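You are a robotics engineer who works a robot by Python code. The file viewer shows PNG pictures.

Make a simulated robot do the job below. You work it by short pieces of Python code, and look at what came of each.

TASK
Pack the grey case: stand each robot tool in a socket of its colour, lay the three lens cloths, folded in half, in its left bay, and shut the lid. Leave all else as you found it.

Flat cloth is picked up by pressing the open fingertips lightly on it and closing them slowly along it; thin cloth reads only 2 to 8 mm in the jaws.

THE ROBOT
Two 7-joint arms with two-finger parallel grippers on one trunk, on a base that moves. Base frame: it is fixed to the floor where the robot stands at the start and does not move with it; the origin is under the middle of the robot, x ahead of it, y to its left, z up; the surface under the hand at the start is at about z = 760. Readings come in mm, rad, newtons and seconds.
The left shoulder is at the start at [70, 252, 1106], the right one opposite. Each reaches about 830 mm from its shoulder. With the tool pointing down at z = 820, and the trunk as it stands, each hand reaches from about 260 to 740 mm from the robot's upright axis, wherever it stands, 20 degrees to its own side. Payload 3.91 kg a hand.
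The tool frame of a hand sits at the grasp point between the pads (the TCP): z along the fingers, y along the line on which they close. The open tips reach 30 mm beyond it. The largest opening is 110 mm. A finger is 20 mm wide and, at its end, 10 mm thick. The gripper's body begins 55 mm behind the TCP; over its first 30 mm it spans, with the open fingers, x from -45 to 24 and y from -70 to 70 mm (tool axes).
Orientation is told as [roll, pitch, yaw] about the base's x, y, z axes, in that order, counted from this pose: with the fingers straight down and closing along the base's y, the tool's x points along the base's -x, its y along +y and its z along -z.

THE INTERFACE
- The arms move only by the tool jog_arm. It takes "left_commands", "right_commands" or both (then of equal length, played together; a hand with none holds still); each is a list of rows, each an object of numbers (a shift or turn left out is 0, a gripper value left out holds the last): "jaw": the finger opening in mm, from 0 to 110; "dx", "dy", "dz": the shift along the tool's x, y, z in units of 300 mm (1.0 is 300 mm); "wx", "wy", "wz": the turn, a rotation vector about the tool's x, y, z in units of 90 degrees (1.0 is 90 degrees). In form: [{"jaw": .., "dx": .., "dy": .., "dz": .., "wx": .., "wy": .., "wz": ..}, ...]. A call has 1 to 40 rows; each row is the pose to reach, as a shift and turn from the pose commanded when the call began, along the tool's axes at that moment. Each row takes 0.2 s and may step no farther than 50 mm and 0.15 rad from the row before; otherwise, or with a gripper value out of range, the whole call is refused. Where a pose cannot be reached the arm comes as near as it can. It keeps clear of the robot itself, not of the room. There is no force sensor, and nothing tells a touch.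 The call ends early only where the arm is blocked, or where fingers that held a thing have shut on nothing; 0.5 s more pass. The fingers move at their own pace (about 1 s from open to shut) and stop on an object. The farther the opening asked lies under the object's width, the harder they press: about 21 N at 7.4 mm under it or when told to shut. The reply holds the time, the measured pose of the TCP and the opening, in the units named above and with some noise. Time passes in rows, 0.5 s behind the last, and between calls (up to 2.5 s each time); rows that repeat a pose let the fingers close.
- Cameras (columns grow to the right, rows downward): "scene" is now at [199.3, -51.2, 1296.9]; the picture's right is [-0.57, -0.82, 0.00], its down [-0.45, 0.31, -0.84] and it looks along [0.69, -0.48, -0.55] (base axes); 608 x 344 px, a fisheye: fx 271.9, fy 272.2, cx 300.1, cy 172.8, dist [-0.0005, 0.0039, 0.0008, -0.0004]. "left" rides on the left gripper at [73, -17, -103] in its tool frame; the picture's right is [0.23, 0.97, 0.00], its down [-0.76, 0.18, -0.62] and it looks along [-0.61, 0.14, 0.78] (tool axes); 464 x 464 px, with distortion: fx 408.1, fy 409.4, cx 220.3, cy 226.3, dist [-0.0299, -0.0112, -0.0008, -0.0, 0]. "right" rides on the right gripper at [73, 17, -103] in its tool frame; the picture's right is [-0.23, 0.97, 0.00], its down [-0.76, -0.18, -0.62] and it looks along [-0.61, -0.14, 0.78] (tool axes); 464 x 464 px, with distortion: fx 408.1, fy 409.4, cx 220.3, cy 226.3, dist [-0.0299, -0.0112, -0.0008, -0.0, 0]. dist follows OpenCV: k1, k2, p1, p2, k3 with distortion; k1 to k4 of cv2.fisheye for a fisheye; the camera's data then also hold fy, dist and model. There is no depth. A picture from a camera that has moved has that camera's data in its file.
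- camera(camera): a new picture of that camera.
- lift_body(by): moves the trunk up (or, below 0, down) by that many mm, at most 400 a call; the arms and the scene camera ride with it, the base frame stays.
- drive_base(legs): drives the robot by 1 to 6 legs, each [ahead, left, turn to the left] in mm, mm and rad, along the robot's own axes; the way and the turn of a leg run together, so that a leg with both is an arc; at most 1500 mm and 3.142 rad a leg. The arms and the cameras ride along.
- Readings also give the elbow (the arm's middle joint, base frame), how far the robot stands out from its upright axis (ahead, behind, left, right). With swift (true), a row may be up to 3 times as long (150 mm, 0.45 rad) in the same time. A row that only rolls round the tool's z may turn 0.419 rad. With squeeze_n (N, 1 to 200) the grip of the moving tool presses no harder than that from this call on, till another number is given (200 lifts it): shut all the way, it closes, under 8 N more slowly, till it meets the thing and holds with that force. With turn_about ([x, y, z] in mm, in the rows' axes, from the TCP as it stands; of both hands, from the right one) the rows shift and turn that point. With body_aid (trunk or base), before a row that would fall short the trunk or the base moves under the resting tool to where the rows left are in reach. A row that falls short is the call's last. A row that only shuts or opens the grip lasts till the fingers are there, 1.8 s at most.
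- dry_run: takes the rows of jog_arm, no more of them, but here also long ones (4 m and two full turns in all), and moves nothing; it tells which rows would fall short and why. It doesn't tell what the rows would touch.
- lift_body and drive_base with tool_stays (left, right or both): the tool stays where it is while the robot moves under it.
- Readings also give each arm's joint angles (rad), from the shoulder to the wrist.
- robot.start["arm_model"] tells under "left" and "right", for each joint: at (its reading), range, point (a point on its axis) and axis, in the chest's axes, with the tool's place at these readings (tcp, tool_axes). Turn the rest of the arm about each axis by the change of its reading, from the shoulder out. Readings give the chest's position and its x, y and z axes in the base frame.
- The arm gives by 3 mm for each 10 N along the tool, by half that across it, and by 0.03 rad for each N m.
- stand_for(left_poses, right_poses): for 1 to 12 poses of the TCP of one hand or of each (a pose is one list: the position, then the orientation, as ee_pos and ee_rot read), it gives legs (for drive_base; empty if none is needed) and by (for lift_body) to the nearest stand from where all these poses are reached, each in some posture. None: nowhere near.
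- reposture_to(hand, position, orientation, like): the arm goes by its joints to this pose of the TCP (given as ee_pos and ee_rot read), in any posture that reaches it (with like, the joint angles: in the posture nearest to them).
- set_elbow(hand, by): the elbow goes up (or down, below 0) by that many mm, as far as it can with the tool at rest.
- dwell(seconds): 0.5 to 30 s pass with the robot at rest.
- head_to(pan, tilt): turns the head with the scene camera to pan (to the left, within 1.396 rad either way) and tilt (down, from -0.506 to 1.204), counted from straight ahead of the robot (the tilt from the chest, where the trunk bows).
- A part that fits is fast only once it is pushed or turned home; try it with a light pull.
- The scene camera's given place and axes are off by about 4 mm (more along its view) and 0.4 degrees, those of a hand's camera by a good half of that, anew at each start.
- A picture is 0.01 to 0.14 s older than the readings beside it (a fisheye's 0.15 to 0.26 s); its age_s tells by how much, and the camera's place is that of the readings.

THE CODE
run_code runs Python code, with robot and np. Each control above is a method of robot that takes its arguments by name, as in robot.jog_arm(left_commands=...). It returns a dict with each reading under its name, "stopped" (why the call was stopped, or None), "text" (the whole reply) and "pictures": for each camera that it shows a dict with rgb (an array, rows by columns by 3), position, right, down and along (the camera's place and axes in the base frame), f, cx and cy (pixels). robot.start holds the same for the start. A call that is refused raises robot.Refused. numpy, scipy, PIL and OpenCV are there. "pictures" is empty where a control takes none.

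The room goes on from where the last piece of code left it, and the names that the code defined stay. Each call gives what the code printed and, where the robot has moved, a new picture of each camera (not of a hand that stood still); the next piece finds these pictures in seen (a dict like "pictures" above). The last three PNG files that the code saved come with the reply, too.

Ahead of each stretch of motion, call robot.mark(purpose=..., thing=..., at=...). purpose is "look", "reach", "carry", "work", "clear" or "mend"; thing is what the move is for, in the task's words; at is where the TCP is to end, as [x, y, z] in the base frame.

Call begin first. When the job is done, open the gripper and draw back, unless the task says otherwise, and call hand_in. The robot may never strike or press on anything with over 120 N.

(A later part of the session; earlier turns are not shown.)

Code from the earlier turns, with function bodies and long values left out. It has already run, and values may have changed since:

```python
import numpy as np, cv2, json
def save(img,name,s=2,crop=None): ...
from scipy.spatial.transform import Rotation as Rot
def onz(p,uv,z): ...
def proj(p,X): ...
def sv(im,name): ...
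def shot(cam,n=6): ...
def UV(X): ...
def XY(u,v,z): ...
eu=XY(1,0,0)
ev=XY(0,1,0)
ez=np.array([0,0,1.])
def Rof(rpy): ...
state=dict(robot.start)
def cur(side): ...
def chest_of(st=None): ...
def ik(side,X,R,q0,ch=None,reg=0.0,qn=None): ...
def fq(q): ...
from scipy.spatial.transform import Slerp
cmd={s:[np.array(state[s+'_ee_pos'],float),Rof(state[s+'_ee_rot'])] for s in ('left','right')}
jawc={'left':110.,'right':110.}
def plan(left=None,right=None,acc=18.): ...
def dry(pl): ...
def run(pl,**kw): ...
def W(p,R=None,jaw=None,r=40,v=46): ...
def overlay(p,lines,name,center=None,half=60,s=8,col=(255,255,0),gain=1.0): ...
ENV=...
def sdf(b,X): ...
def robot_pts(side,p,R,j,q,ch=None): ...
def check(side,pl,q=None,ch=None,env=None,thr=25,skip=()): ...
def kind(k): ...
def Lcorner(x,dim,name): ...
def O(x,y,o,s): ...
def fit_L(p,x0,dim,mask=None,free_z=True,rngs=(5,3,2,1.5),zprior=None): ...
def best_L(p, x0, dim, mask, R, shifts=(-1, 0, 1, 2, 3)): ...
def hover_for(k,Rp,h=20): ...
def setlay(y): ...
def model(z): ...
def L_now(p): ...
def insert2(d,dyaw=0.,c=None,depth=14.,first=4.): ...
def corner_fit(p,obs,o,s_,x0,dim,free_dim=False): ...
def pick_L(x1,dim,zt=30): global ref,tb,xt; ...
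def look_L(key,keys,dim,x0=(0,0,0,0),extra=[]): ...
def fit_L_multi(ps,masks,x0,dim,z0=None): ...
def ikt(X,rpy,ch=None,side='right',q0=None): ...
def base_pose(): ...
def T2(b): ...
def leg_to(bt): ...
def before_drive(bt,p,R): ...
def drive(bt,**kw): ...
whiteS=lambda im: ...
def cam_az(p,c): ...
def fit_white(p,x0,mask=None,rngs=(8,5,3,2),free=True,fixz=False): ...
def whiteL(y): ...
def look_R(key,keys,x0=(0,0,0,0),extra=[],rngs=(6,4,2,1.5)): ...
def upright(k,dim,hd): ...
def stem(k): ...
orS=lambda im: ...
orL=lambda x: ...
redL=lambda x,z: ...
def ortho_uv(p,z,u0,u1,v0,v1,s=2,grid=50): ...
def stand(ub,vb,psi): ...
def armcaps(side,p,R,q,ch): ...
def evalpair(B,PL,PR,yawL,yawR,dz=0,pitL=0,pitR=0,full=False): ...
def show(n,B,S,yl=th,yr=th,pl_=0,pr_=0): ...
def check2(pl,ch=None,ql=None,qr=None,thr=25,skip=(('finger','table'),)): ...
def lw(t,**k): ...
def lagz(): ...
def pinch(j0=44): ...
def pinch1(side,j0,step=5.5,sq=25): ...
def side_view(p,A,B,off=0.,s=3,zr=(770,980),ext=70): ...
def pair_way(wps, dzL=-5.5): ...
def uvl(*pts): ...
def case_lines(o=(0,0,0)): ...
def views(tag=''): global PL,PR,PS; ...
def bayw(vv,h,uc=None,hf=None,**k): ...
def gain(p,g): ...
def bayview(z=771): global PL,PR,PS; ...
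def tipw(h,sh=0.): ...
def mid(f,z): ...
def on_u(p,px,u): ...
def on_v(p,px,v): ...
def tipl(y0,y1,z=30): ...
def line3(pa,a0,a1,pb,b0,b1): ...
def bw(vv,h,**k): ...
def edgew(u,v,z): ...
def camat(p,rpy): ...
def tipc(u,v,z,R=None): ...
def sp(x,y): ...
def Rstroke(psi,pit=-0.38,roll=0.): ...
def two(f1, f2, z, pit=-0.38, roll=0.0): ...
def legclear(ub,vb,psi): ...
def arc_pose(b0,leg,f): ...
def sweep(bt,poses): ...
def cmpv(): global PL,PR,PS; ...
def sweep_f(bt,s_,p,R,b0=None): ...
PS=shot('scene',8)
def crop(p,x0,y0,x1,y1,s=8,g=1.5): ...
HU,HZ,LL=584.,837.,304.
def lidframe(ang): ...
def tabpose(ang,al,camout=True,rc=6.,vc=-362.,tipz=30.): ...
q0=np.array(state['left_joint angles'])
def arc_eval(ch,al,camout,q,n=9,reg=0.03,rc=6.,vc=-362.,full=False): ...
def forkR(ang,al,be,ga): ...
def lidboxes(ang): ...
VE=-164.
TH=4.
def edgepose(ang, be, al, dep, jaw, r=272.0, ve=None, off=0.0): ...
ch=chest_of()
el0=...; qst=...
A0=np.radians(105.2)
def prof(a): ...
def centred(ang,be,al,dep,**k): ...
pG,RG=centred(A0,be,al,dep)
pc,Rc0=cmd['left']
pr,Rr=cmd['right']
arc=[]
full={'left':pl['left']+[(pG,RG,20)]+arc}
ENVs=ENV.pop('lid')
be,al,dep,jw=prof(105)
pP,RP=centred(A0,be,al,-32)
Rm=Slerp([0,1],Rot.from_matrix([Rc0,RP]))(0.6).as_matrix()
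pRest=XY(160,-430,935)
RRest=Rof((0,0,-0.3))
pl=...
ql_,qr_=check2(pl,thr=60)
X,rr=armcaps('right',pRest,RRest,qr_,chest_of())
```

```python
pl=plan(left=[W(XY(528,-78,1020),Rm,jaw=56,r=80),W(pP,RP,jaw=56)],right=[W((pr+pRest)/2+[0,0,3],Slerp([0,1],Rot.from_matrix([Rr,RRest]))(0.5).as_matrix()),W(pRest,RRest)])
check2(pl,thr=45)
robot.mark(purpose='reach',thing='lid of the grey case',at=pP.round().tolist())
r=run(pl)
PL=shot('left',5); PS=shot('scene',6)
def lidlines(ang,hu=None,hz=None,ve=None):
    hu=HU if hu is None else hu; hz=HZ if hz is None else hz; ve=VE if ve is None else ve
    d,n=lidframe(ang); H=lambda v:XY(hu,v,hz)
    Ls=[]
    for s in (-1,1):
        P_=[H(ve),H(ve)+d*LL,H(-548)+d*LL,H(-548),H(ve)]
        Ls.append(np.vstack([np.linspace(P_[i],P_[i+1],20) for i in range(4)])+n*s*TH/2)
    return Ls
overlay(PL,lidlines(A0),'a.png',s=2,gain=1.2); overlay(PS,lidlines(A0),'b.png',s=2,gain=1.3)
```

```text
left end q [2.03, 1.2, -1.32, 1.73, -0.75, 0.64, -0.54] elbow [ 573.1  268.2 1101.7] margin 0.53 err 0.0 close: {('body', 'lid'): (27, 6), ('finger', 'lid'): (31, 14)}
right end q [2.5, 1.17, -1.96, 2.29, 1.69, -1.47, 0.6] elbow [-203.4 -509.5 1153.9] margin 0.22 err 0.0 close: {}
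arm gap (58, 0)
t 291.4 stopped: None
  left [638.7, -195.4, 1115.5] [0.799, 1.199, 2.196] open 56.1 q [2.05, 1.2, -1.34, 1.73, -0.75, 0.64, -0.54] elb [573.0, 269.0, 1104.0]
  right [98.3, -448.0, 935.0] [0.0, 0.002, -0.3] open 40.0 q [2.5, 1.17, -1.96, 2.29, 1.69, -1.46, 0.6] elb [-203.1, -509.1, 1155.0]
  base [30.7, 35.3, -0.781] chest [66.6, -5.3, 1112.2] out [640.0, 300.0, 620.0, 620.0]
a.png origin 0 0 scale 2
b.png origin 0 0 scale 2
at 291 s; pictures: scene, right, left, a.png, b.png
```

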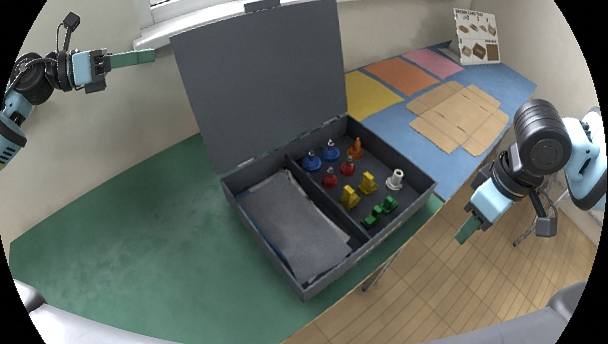

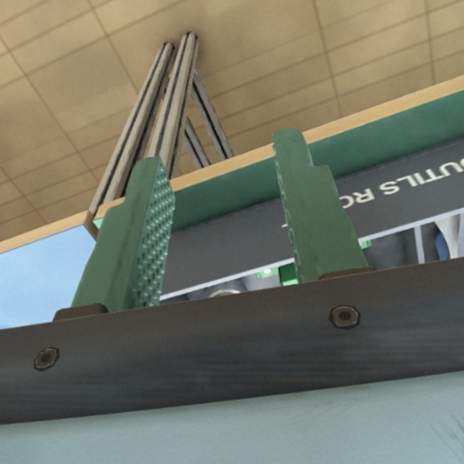

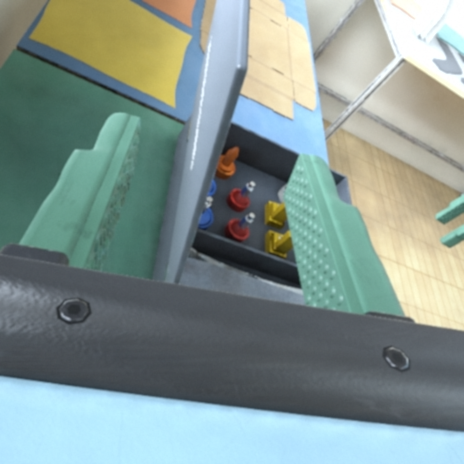

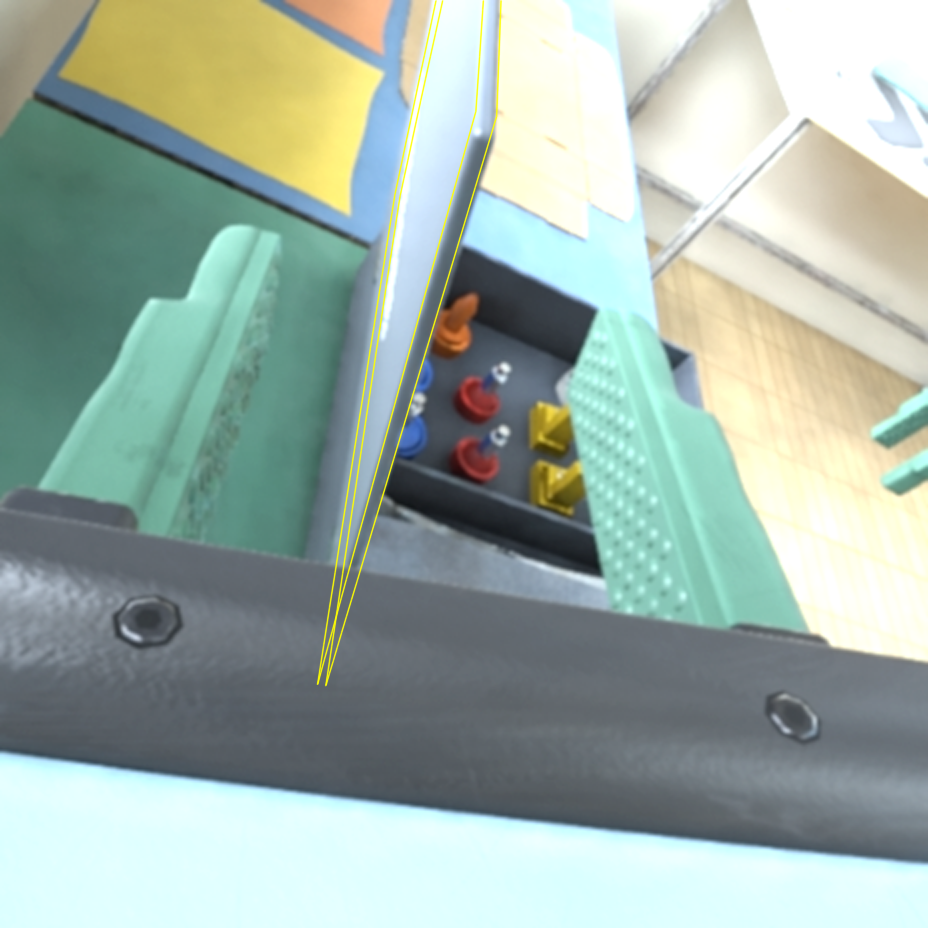

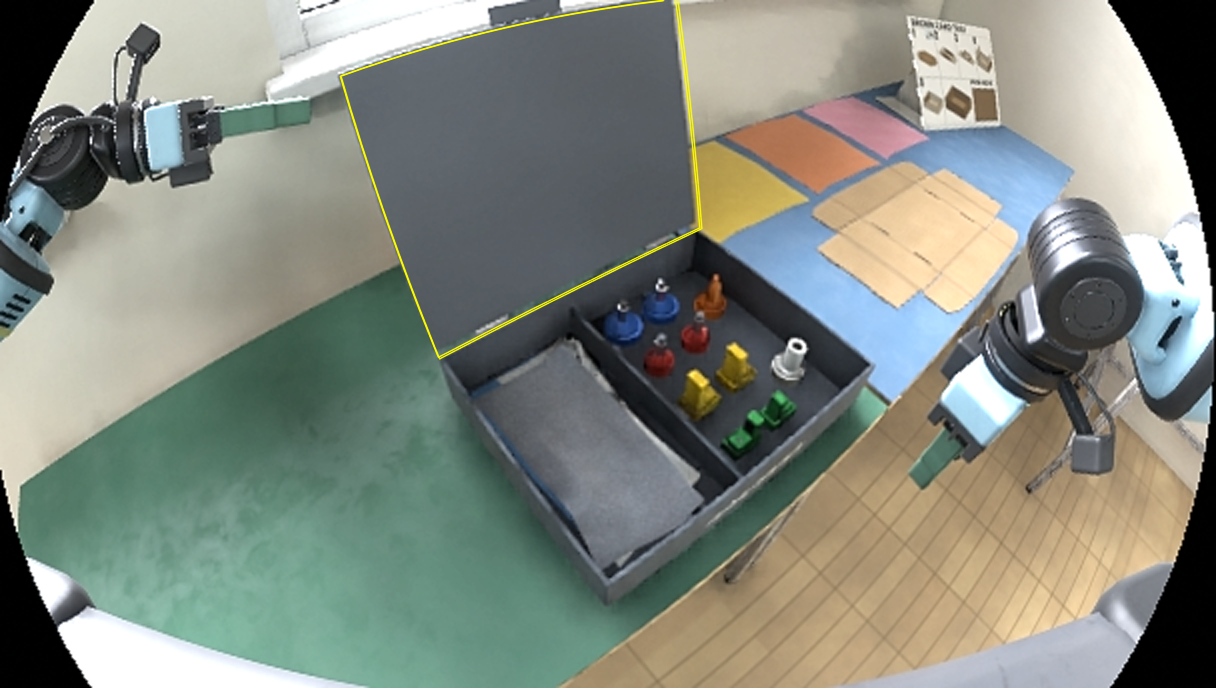

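```python
PS=shot('scene',16)
sv(crop(PS,210,105,450,305,5,1.5),'a.png')
```

```text
at 291 s; pictures: a.png
```

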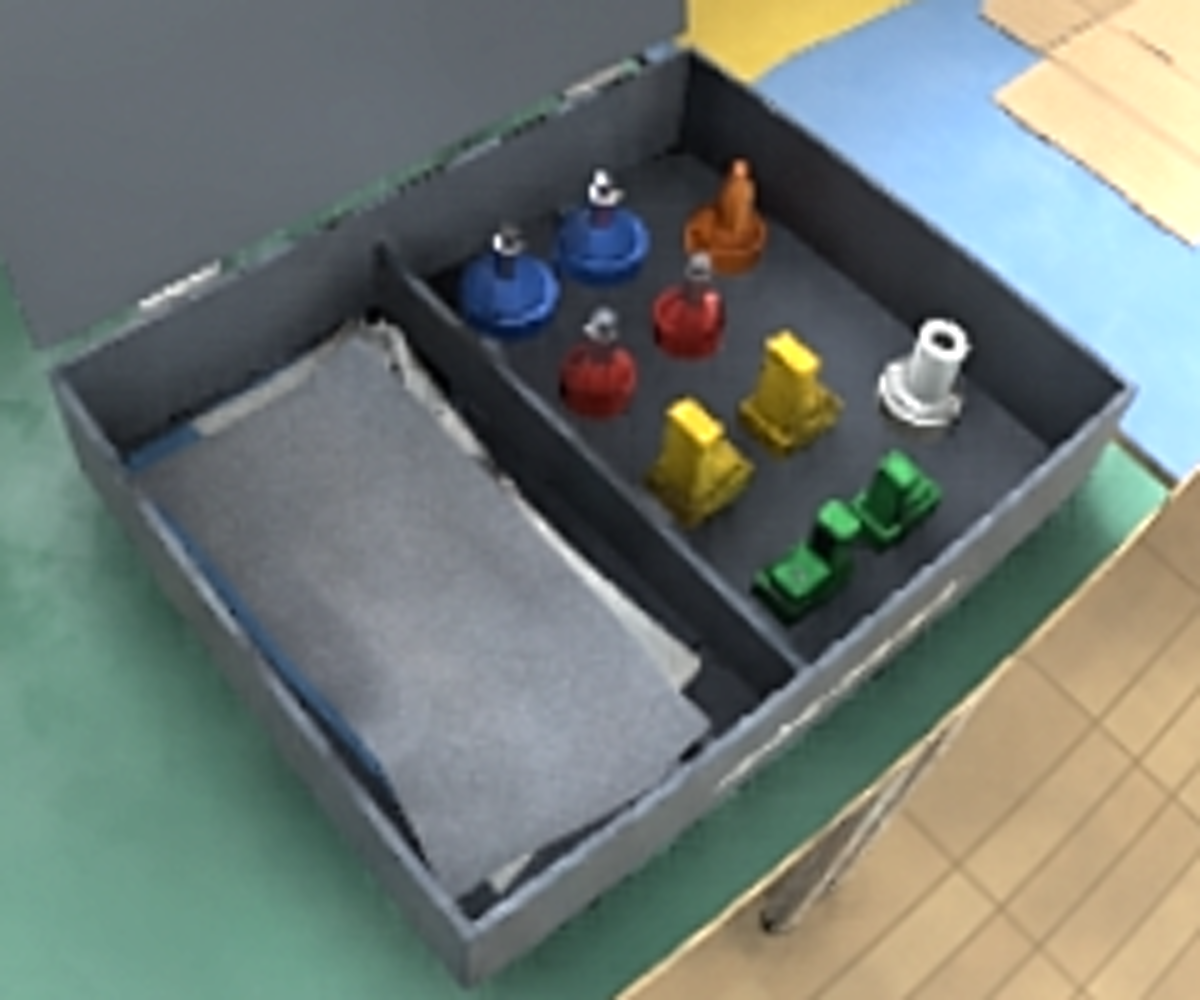

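```python
be,al,dep,jw=prof(105); pG,RG=centred(A0,be,al,dep)
pl=plan(left=[W((pP+pG)/2,RG,jaw=36,r=0,v=25),W(pG,RG,jaw=15,v=25)])
robot.mark(purpose='reach',thing='lid of the grey case',at=pG.round().tolist())
r=run(pl)
angs=np.linspace(105,8,200); N=24
s=np.linspace(0,1,N+1)[1:]; prog=np.interp(s,np.linspace(0,1,201),np.r_[0,np.cumsum(np.minimum(1,np.minimum((np.arange(200)+8)/45,(208-np.arange(200))/55)))]); prog/=prog[-1]
arc=[]; jl=15.
for a in 105.2+(8-105.2)*prog:
    be,al,dep,jw=prof(a)
    if jw-jl>=3: jl=float(round(jw))
    off=-(jl-TH)/2*max(0,1-(105-a)/20)
    p,R=edgepose(np.radians(a),be,al,dep,jl+0.0,off=off); arc.append((p,R,jl))
print([round(float(np.linalg.norm(arc[i+1][0]-arc[i][0]))) for i in range(N-1)],[x[2] for x in arc])
ENV.pop('lid'); pl={'left':arc}; check('left',pl,thr=40)
if r['stopped'] is None and r['left_opening']<20:
    robot.mark(purpose='work',thing='shut the lid of the grey case',at=arc[-1][0].round().tolist())
    r=run(pl)
PL=shot('left',6); PS=shot('scene',8); PR=shot('right',4)
overlay(PL,lidlines(np.radians(8)),'a.png',s=2,gain=1.2); overlay(PS,lidlines(np.radians(8)),'b.png',s=2,gain=1.3)
```

```text
t 293.2 stopped: None
  left [625.7, -253.4, 1099.6] [0.799, 1.201, 2.194] open 14.6 q [2.05, 1.05, -1.38, 1.68, -0.84, 0.55, -0.48] elb [585.0, 221.0, 1100.1]
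  base [30.7, 35.2, -0.781] chest [66.5, -5.2, 1112.2] out [660.0, 300.0, 600.0, 620.0]
[10, 14, 18, 20, 21, 23, 23, 21, 23, 23, 21, 23, 23, 22, 23, 23, 22, 23, 18, 16, 12, 9, 5] [15.0, 15.0, 15.0, 15.0, 19.0, 19.0, 19.0, 19.0, 23.0, 23.0, 23.0, 27.0, 27.0, 27.0, 30.0, 30.0, 30.0, 34.0, 34.0, 37.0, 37.0, 37.0, 37.0, 37.0]
left end q [1.76, 0.8, -1.58, 2.25, -1.63, 0.57, -1.33] elbow [ 580.3  146.6 1021.2] margin 0.22 err 0.0 close: {('finger', 'wallL'): (16, 23), ('finger', 'wallF'): (24, 23)}
t 298.3 stopped: None
  left [294.0, -213.8, 890.5] [-0.894, 0.452, -0.504] open 37.8 q [1.77, 0.8, -1.59, 2.26, -1.64, 0.57, -1.32] elb [581.1, 146.9, 1023.2]
  base [30.7, 35.3, -0.781] chest [66.6, -5.5, 1111.5] out [440.0, 300.0, 540.0, 620.0]
a.png origin 0 0 scale 2
b.png origin 0 0 scale 2
at 298 s; pictures: scene, left, a.png, b.png
```

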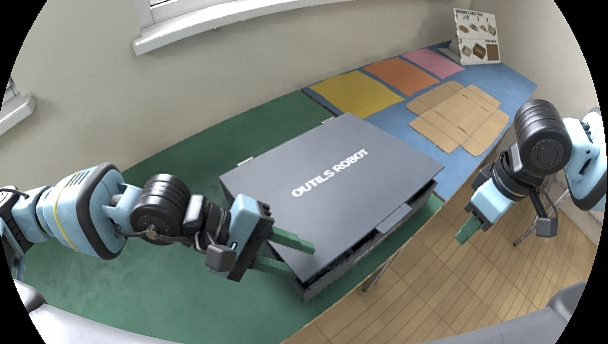

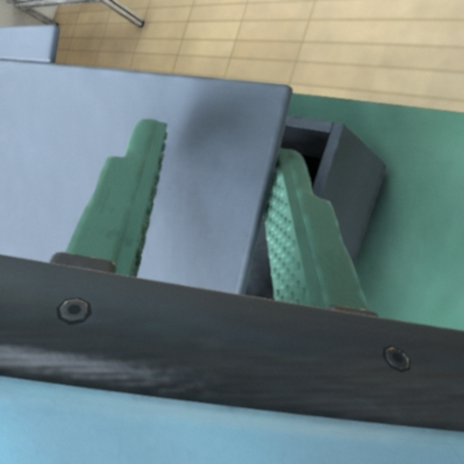

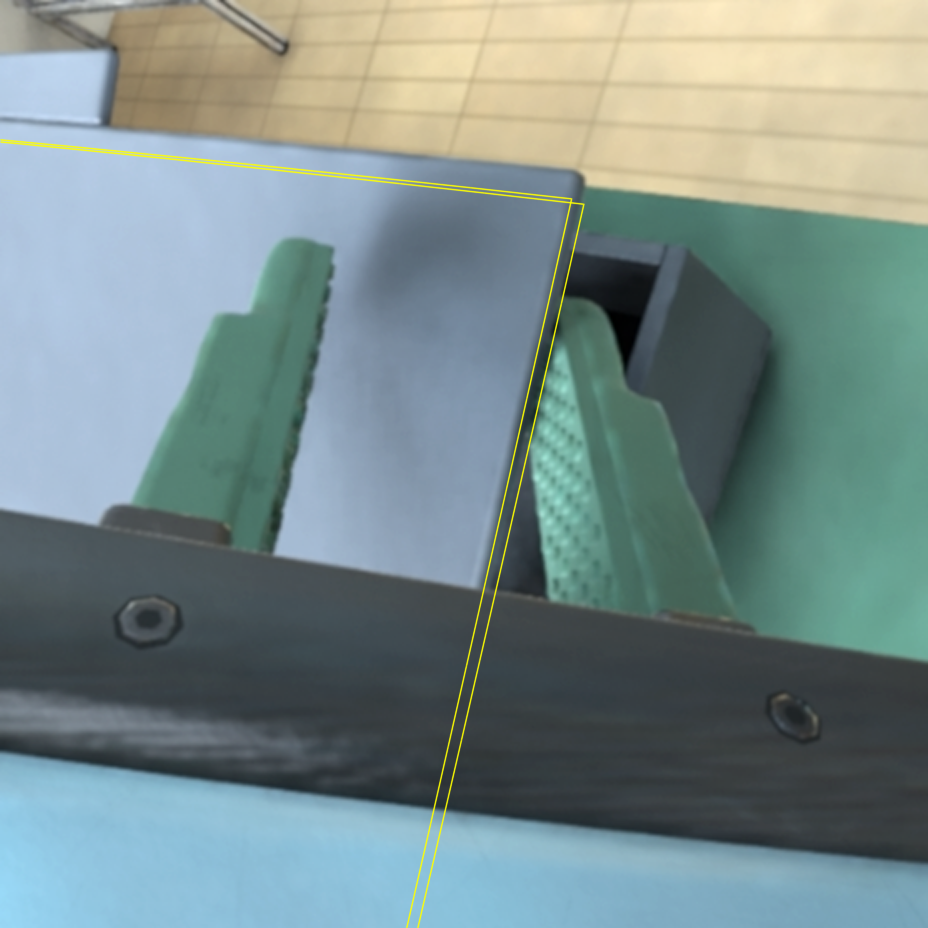

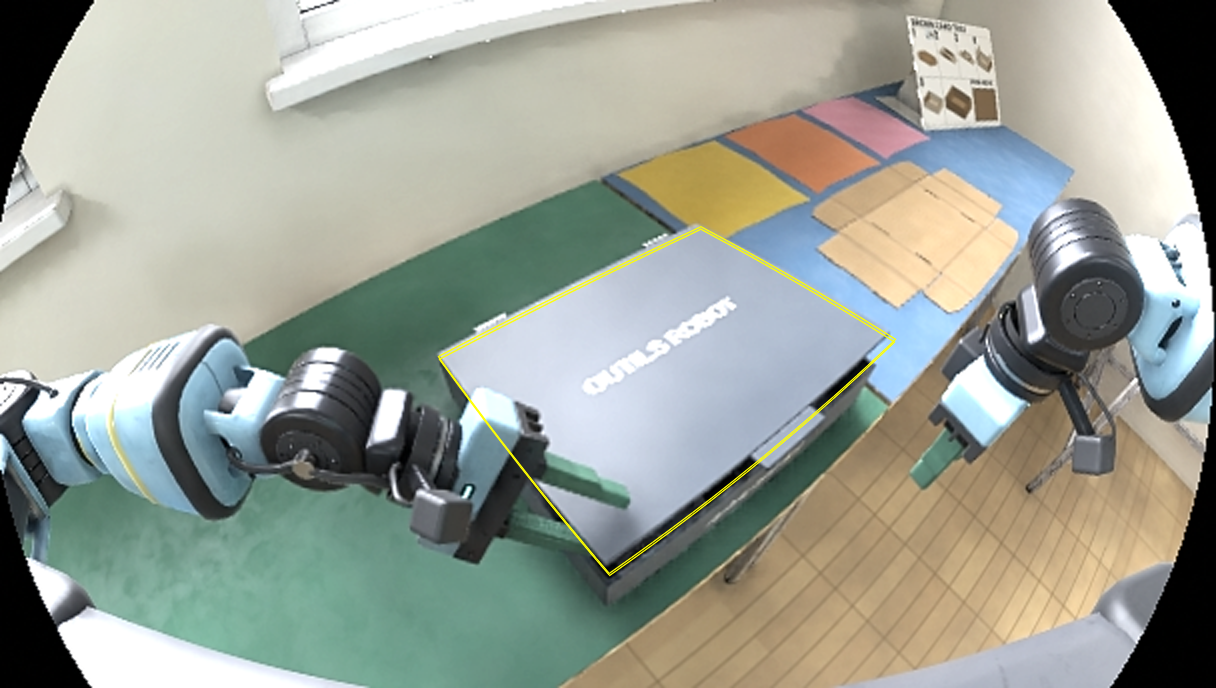

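```python
sv(crop(PL,250,70,410,270,6,1.6),'a.png')
from scipy.optimize import least_squares
def fit(x):
    u,v,z=x
    return np.r_[proj(PL,XY(u,v,z))-[342.5,123],proj(PL,XY(u,v,z-74))-[385.5,164.5]]
s_=least_squares(fit,[281,-164,834]); print(s_.x.round(1),s_.fun.round(1))
for z in (828,831,834,837): print(z,UV(onz(PL,(342.5,123),z)).round(1),UV(onz(PL,(385.5,164.5),z-74)).round(1))
print('lid corner',on_v(PL,(289,86),-164),on_v(PL,(289,86),-162))
p,R=cur('left'); print(UV(p), [np.round(UV(R[:,i]),2) for i in range(3)])
```

```text
[ 274.5 -167.7  827.2] [-0.5  0.6  0.7 -0.8]
828 [ 274.4 -167.2  828. ] [ 275.2 -167.7  754. ]
831 [ 275.2 -165.8  831. ] [ 275.7 -166.8  757. ]
834 [ 276.  -164.5  834. ] [ 276.2 -165.8  760. ]
837 [ 276.8 -163.1  837. ] [ 276.7 -164.9  763. ]
lid corner [ 279.1 -164.   881.4] [ 280.2 -162.   884.5]
[ 321.2 -170.2  890.5] [array([-0.8,  0.3,  0.4]), array([-0.1,  0.7, -0.7]), array([-0.5, -0.6, -0.6])]
at 298 s; pictures: a.png
```

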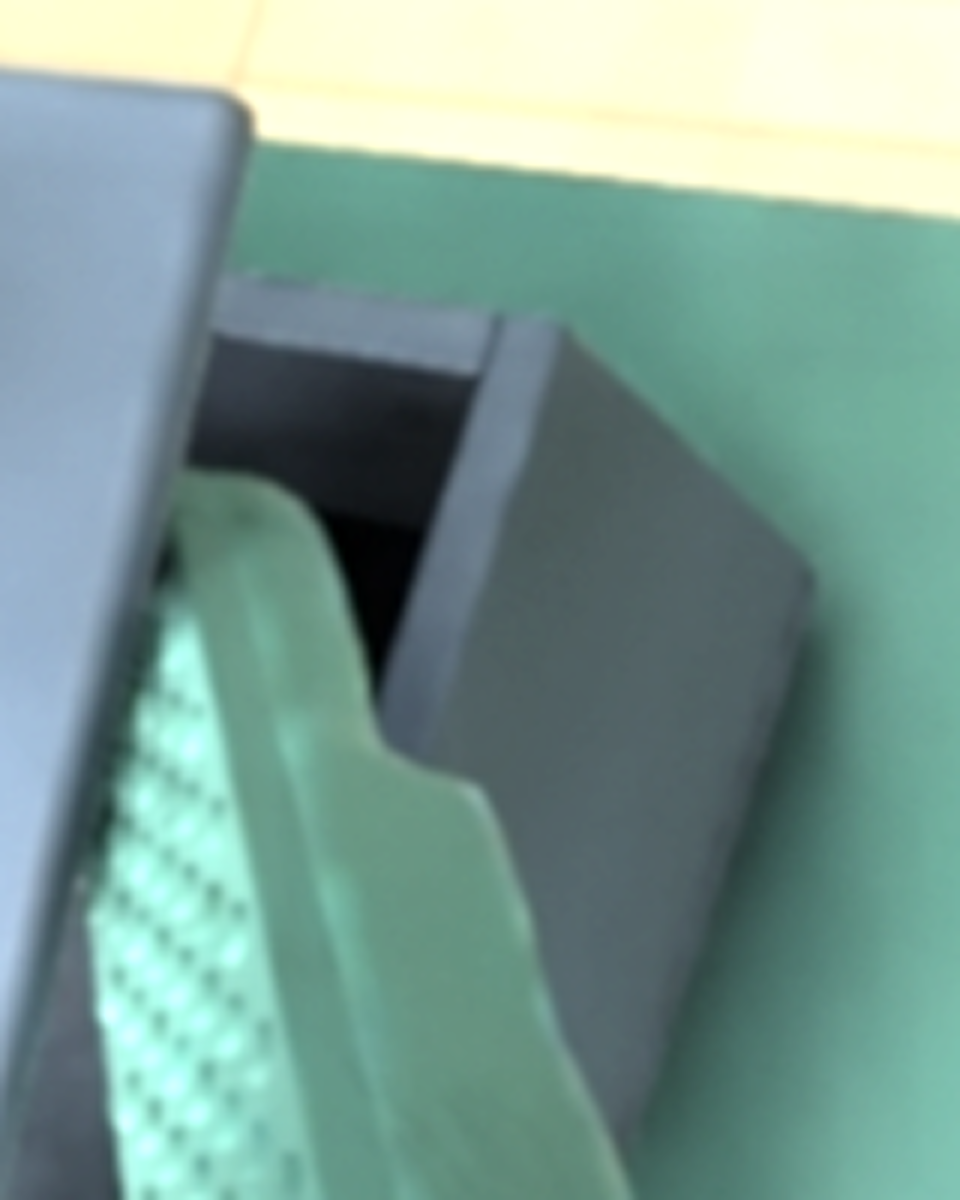

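```python
p0,R0c=cmd['left']; h=jawc['left']/2
F=np.vstack([np.stack(np.meshgrid(np.linspace(-10,10,11),np.linspace(h,h+10,11),np.linspace(8,30,45)),-1).reshape(-1,3),np.stack(np.meshgrid(np.linspace(-10,10,11),np.linspace(h,h+15,11),np.linspace(-30,8,39)),-1).reshape(-1,3)])
Fw=F@R0c.T+p0; Fv=Fw@ev; Fz=Fw[:,2]
print('lowest',Fz.min(),'at v',Fv[Fz.argmin()],'innermost',Fv.min(),'z',Fz[Fv.argmin()])
RV,RZ=-165.5,832.
for dv in range(0,34,2):
    m=(Fv+dv<RV+1)&(Fv+dv>RV-7); u_=Fv+dv<RV
    if m.any():
        dz=RZ+1.5-Fz[m].min(); print(dv,'dz',round(dz,1),'lid gap',round(Fz[u_].max()+dz-RZ,1) if u_.any() else 0)
```

```text
lowest 849.6781347400297 at v -173.36990165977159 innermost -180.4409694716371 z 856.6803874060264
0 dz -17.0 lid gap 24.1
2 dz -16.2 lid gap 22.9
4 dz -16.2 lid gap 21.3
6 dz -16.2 lid gap 19.6
8 dz -16.2 lid gap 17.6
10 dz -17.6 lid gap 13.6
12 dz -19.7 lid gap 8.8
14 dz -21.8 lid gap 3.8
at 298 s; pictures: none, as the robot has not moved
```

```python
way=[(1,-4),(3.5,-10),(7,-14.5),(10.5,-17),(13.5,-19.5),(16.5,-22),(20,-24.5),(25,-25.5),(30,-24)]
pl={'left':[(p0+ev*a+ez*b,R0c,jawc['left']) for a,b in way]}
check('left',pl,thr=10)
robot.mark(purpose='work',thing='shut the lid of the grey case',at=pl['left'][-1][0].round().tolist())
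r=run(pl)
PL=shot('left',6); PS=shot('scene',8); PR=shot('right',4)
save(PL['rgb'],'a.png'); sv(crop(PS,200,95,460,315,4,1.3),'b.png'); save(PR['rgb'],'c.png')
```

```text
left end q [1.72, 0.89, -1.63, 2.3, -1.66, 0.53, -1.4] elbow [ 578.9  177.7 1015. ] margin 0.21 err 0.0 close: {('finger', 'wallL'): (1, 5)}
t 300.6 stopped: None
  left [298.0, -184.1, 866.9] [-0.895, 0.454, -0.504] open 37.2 q [1.72, 0.89, -1.64, 2.3, -1.67, 0.52, -1.39] elb [579.1, 179.2, 1017.1]
  base [30.7, 35.2, -0.781] chest [66.4, -5.1, 1113.1] out [440.0, 300.0, 560.0, 620.0]
at 301 s; pictures: scene, left, a.png, b.png, c.png
```

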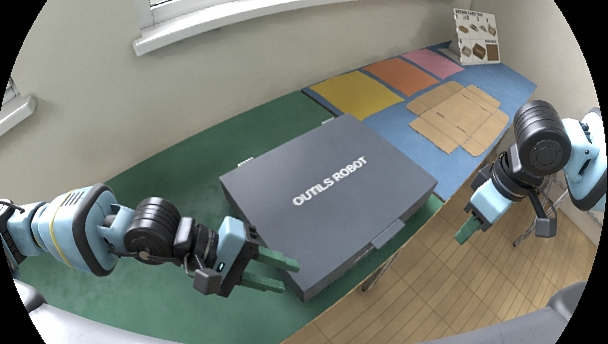

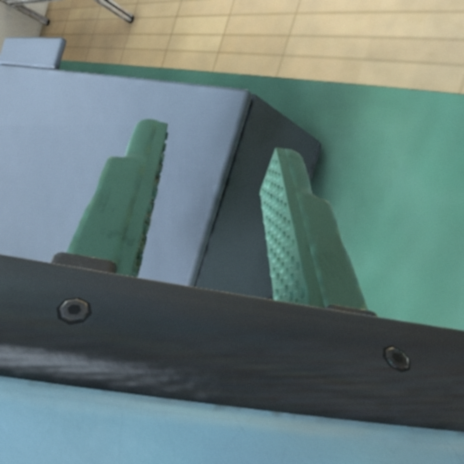

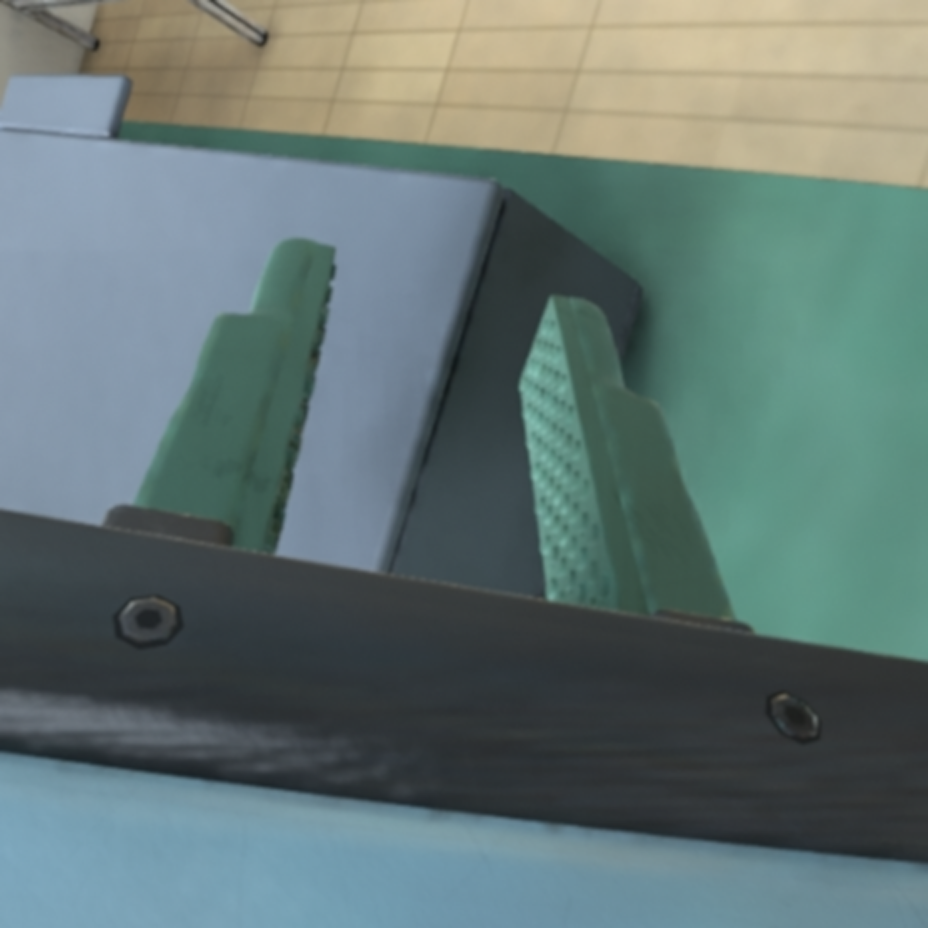

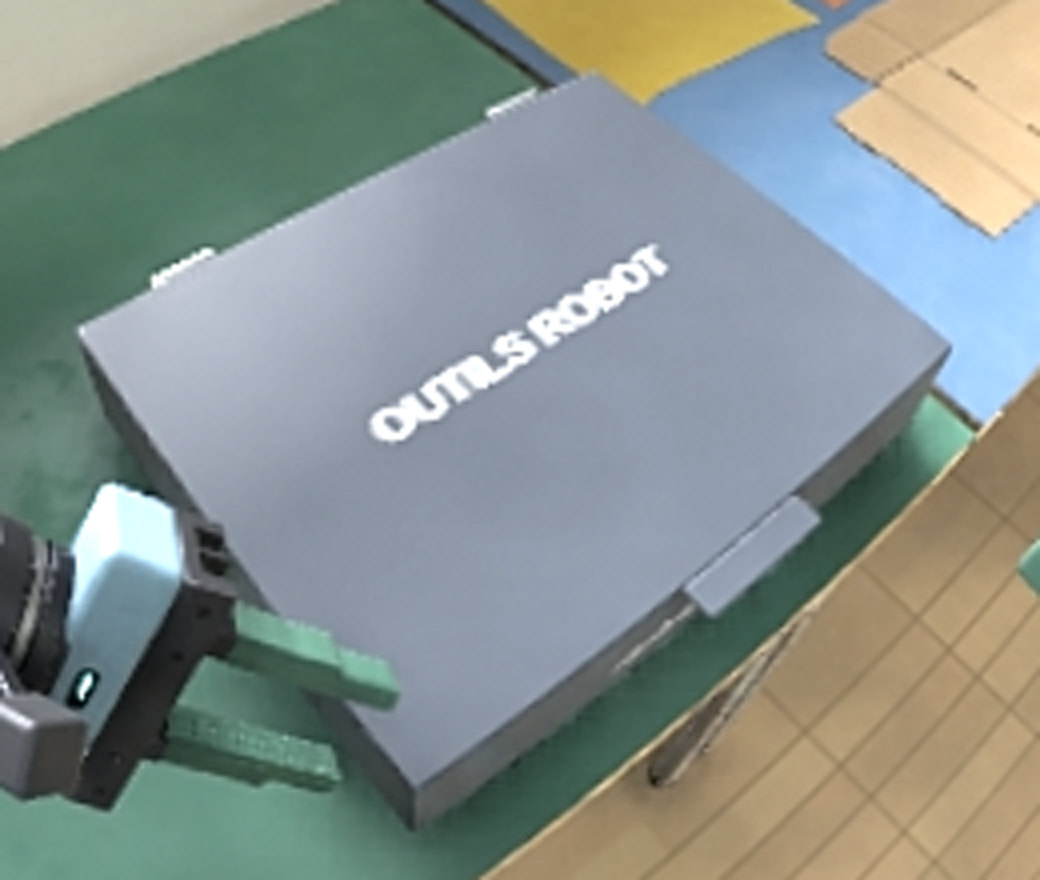

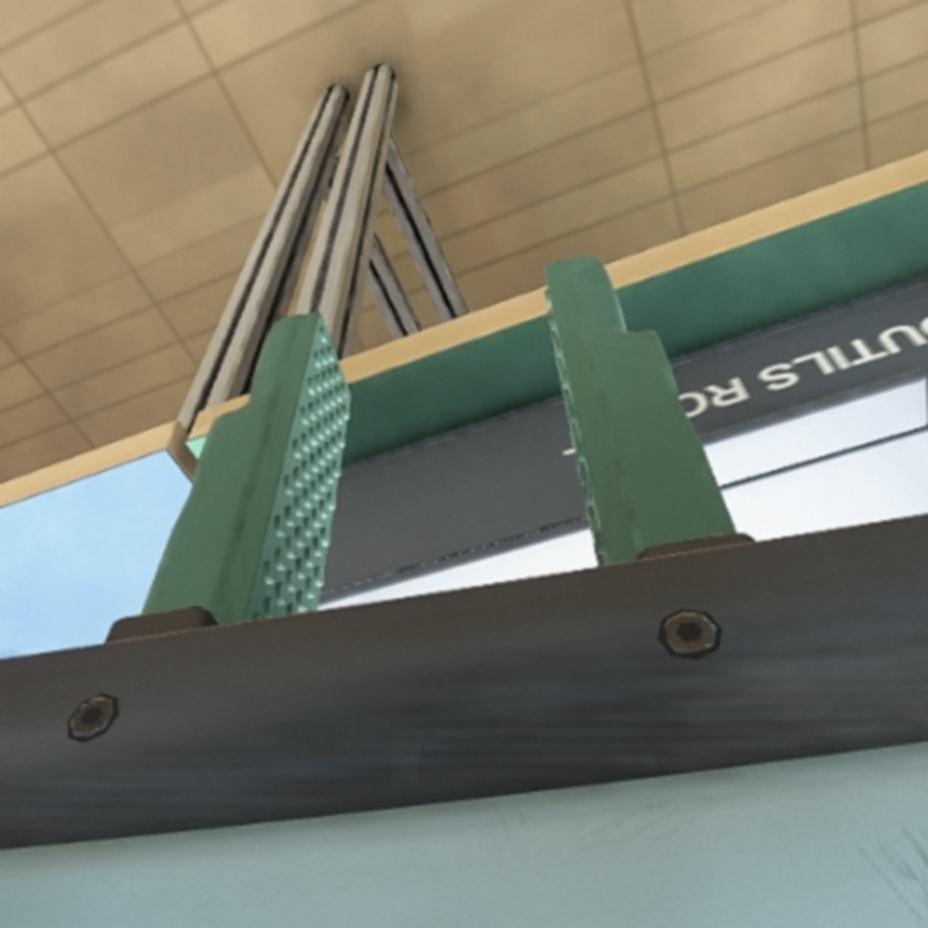

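```python
p1,R1=cmd['left']
pE=XY(400,-40,950)
pl=plan(left=[W(p1+ev*45+eu*22+ez*25,R1,jaw=45,r=40),W(pE,R1,jaw=70)])
ENV['lid']=lidboxes(0.)[0]; check('left',pl,thr=20)
if dry(pl):
    robot.mark(purpose='clear',thing='lid of the grey case',at=pE.round().tolist())
    r=run(pl)
PS=shot('scene',10)
box=np.array([XY(281,-164,834),XY(581,-164,834),XY(581,-547,834),XY(281,-547,834),XY(281,-164,834)])
overlay(PS,[np.vstack([np.linspace(box[i],box[i+1],20) for i in range(4)])],'a.png',s=2,gain=1.2)
```

```text
left end q [1.82, 1.33, -1.45, 2.37, -0.98, 0.78, -1.95] elbow [ 553.2  312.8 1078.1] margin 0.13 err 0.0 close: {}
6 rows; dry: every row is in reach
t 302.2 stopped: None
  left [390.6, -95.0, 950.2] [-0.903, 0.453, -0.511] open 70.4 q [1.76, 1.34, -1.4, 2.37, -0.99, 0.79, -1.95] elb [552.0, 315.1, 1075.0]
  base [30.7, 35.2, -0.781] chest [66.5, -5.1, 1113.1] out [440.0, 300.0, 640.0, 620.0]
a.png origin 0 0 scale 2
at 302 s; pictures: scene, left, a.png
```

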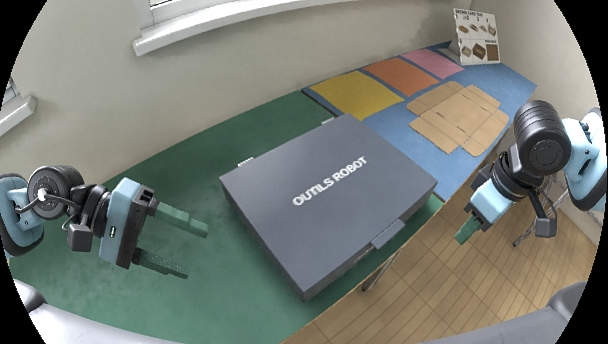

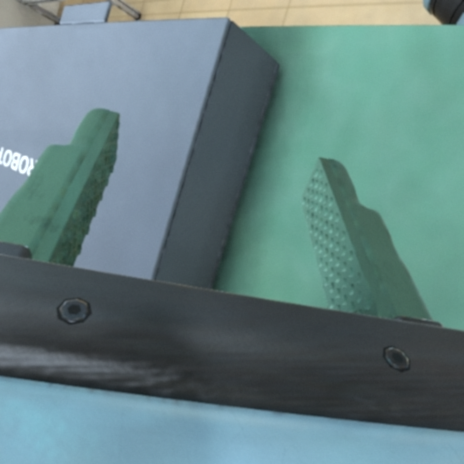

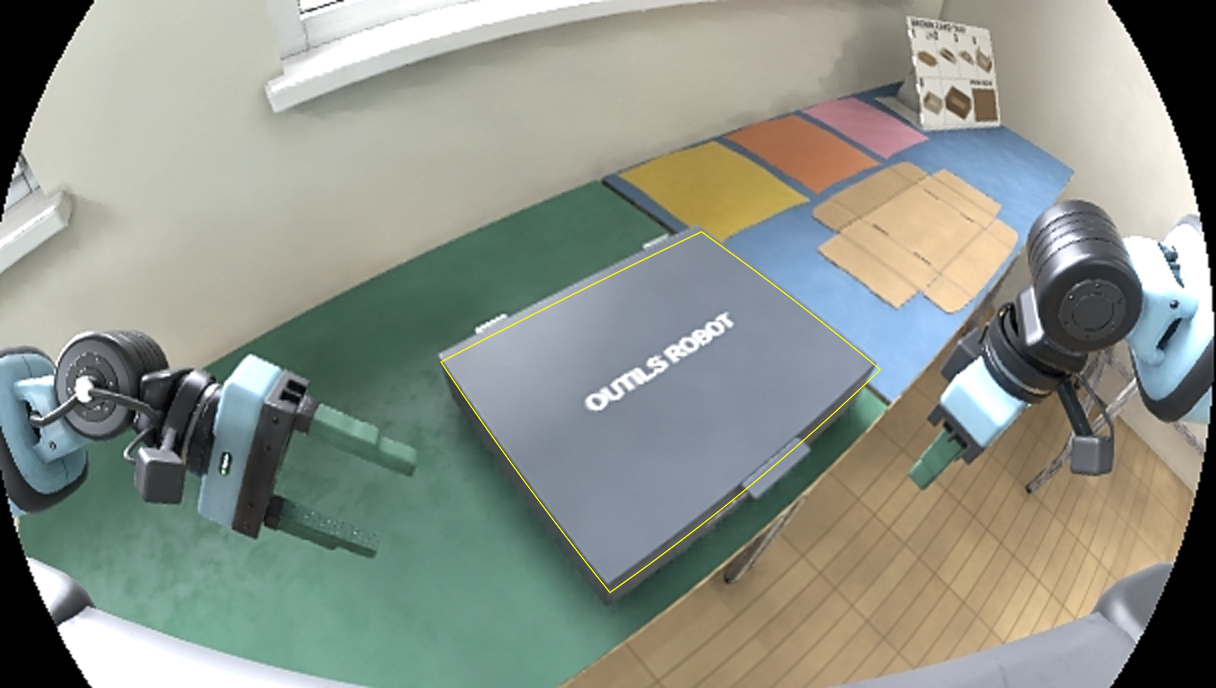

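Request:
hand_in()

```text
Handed in.
```

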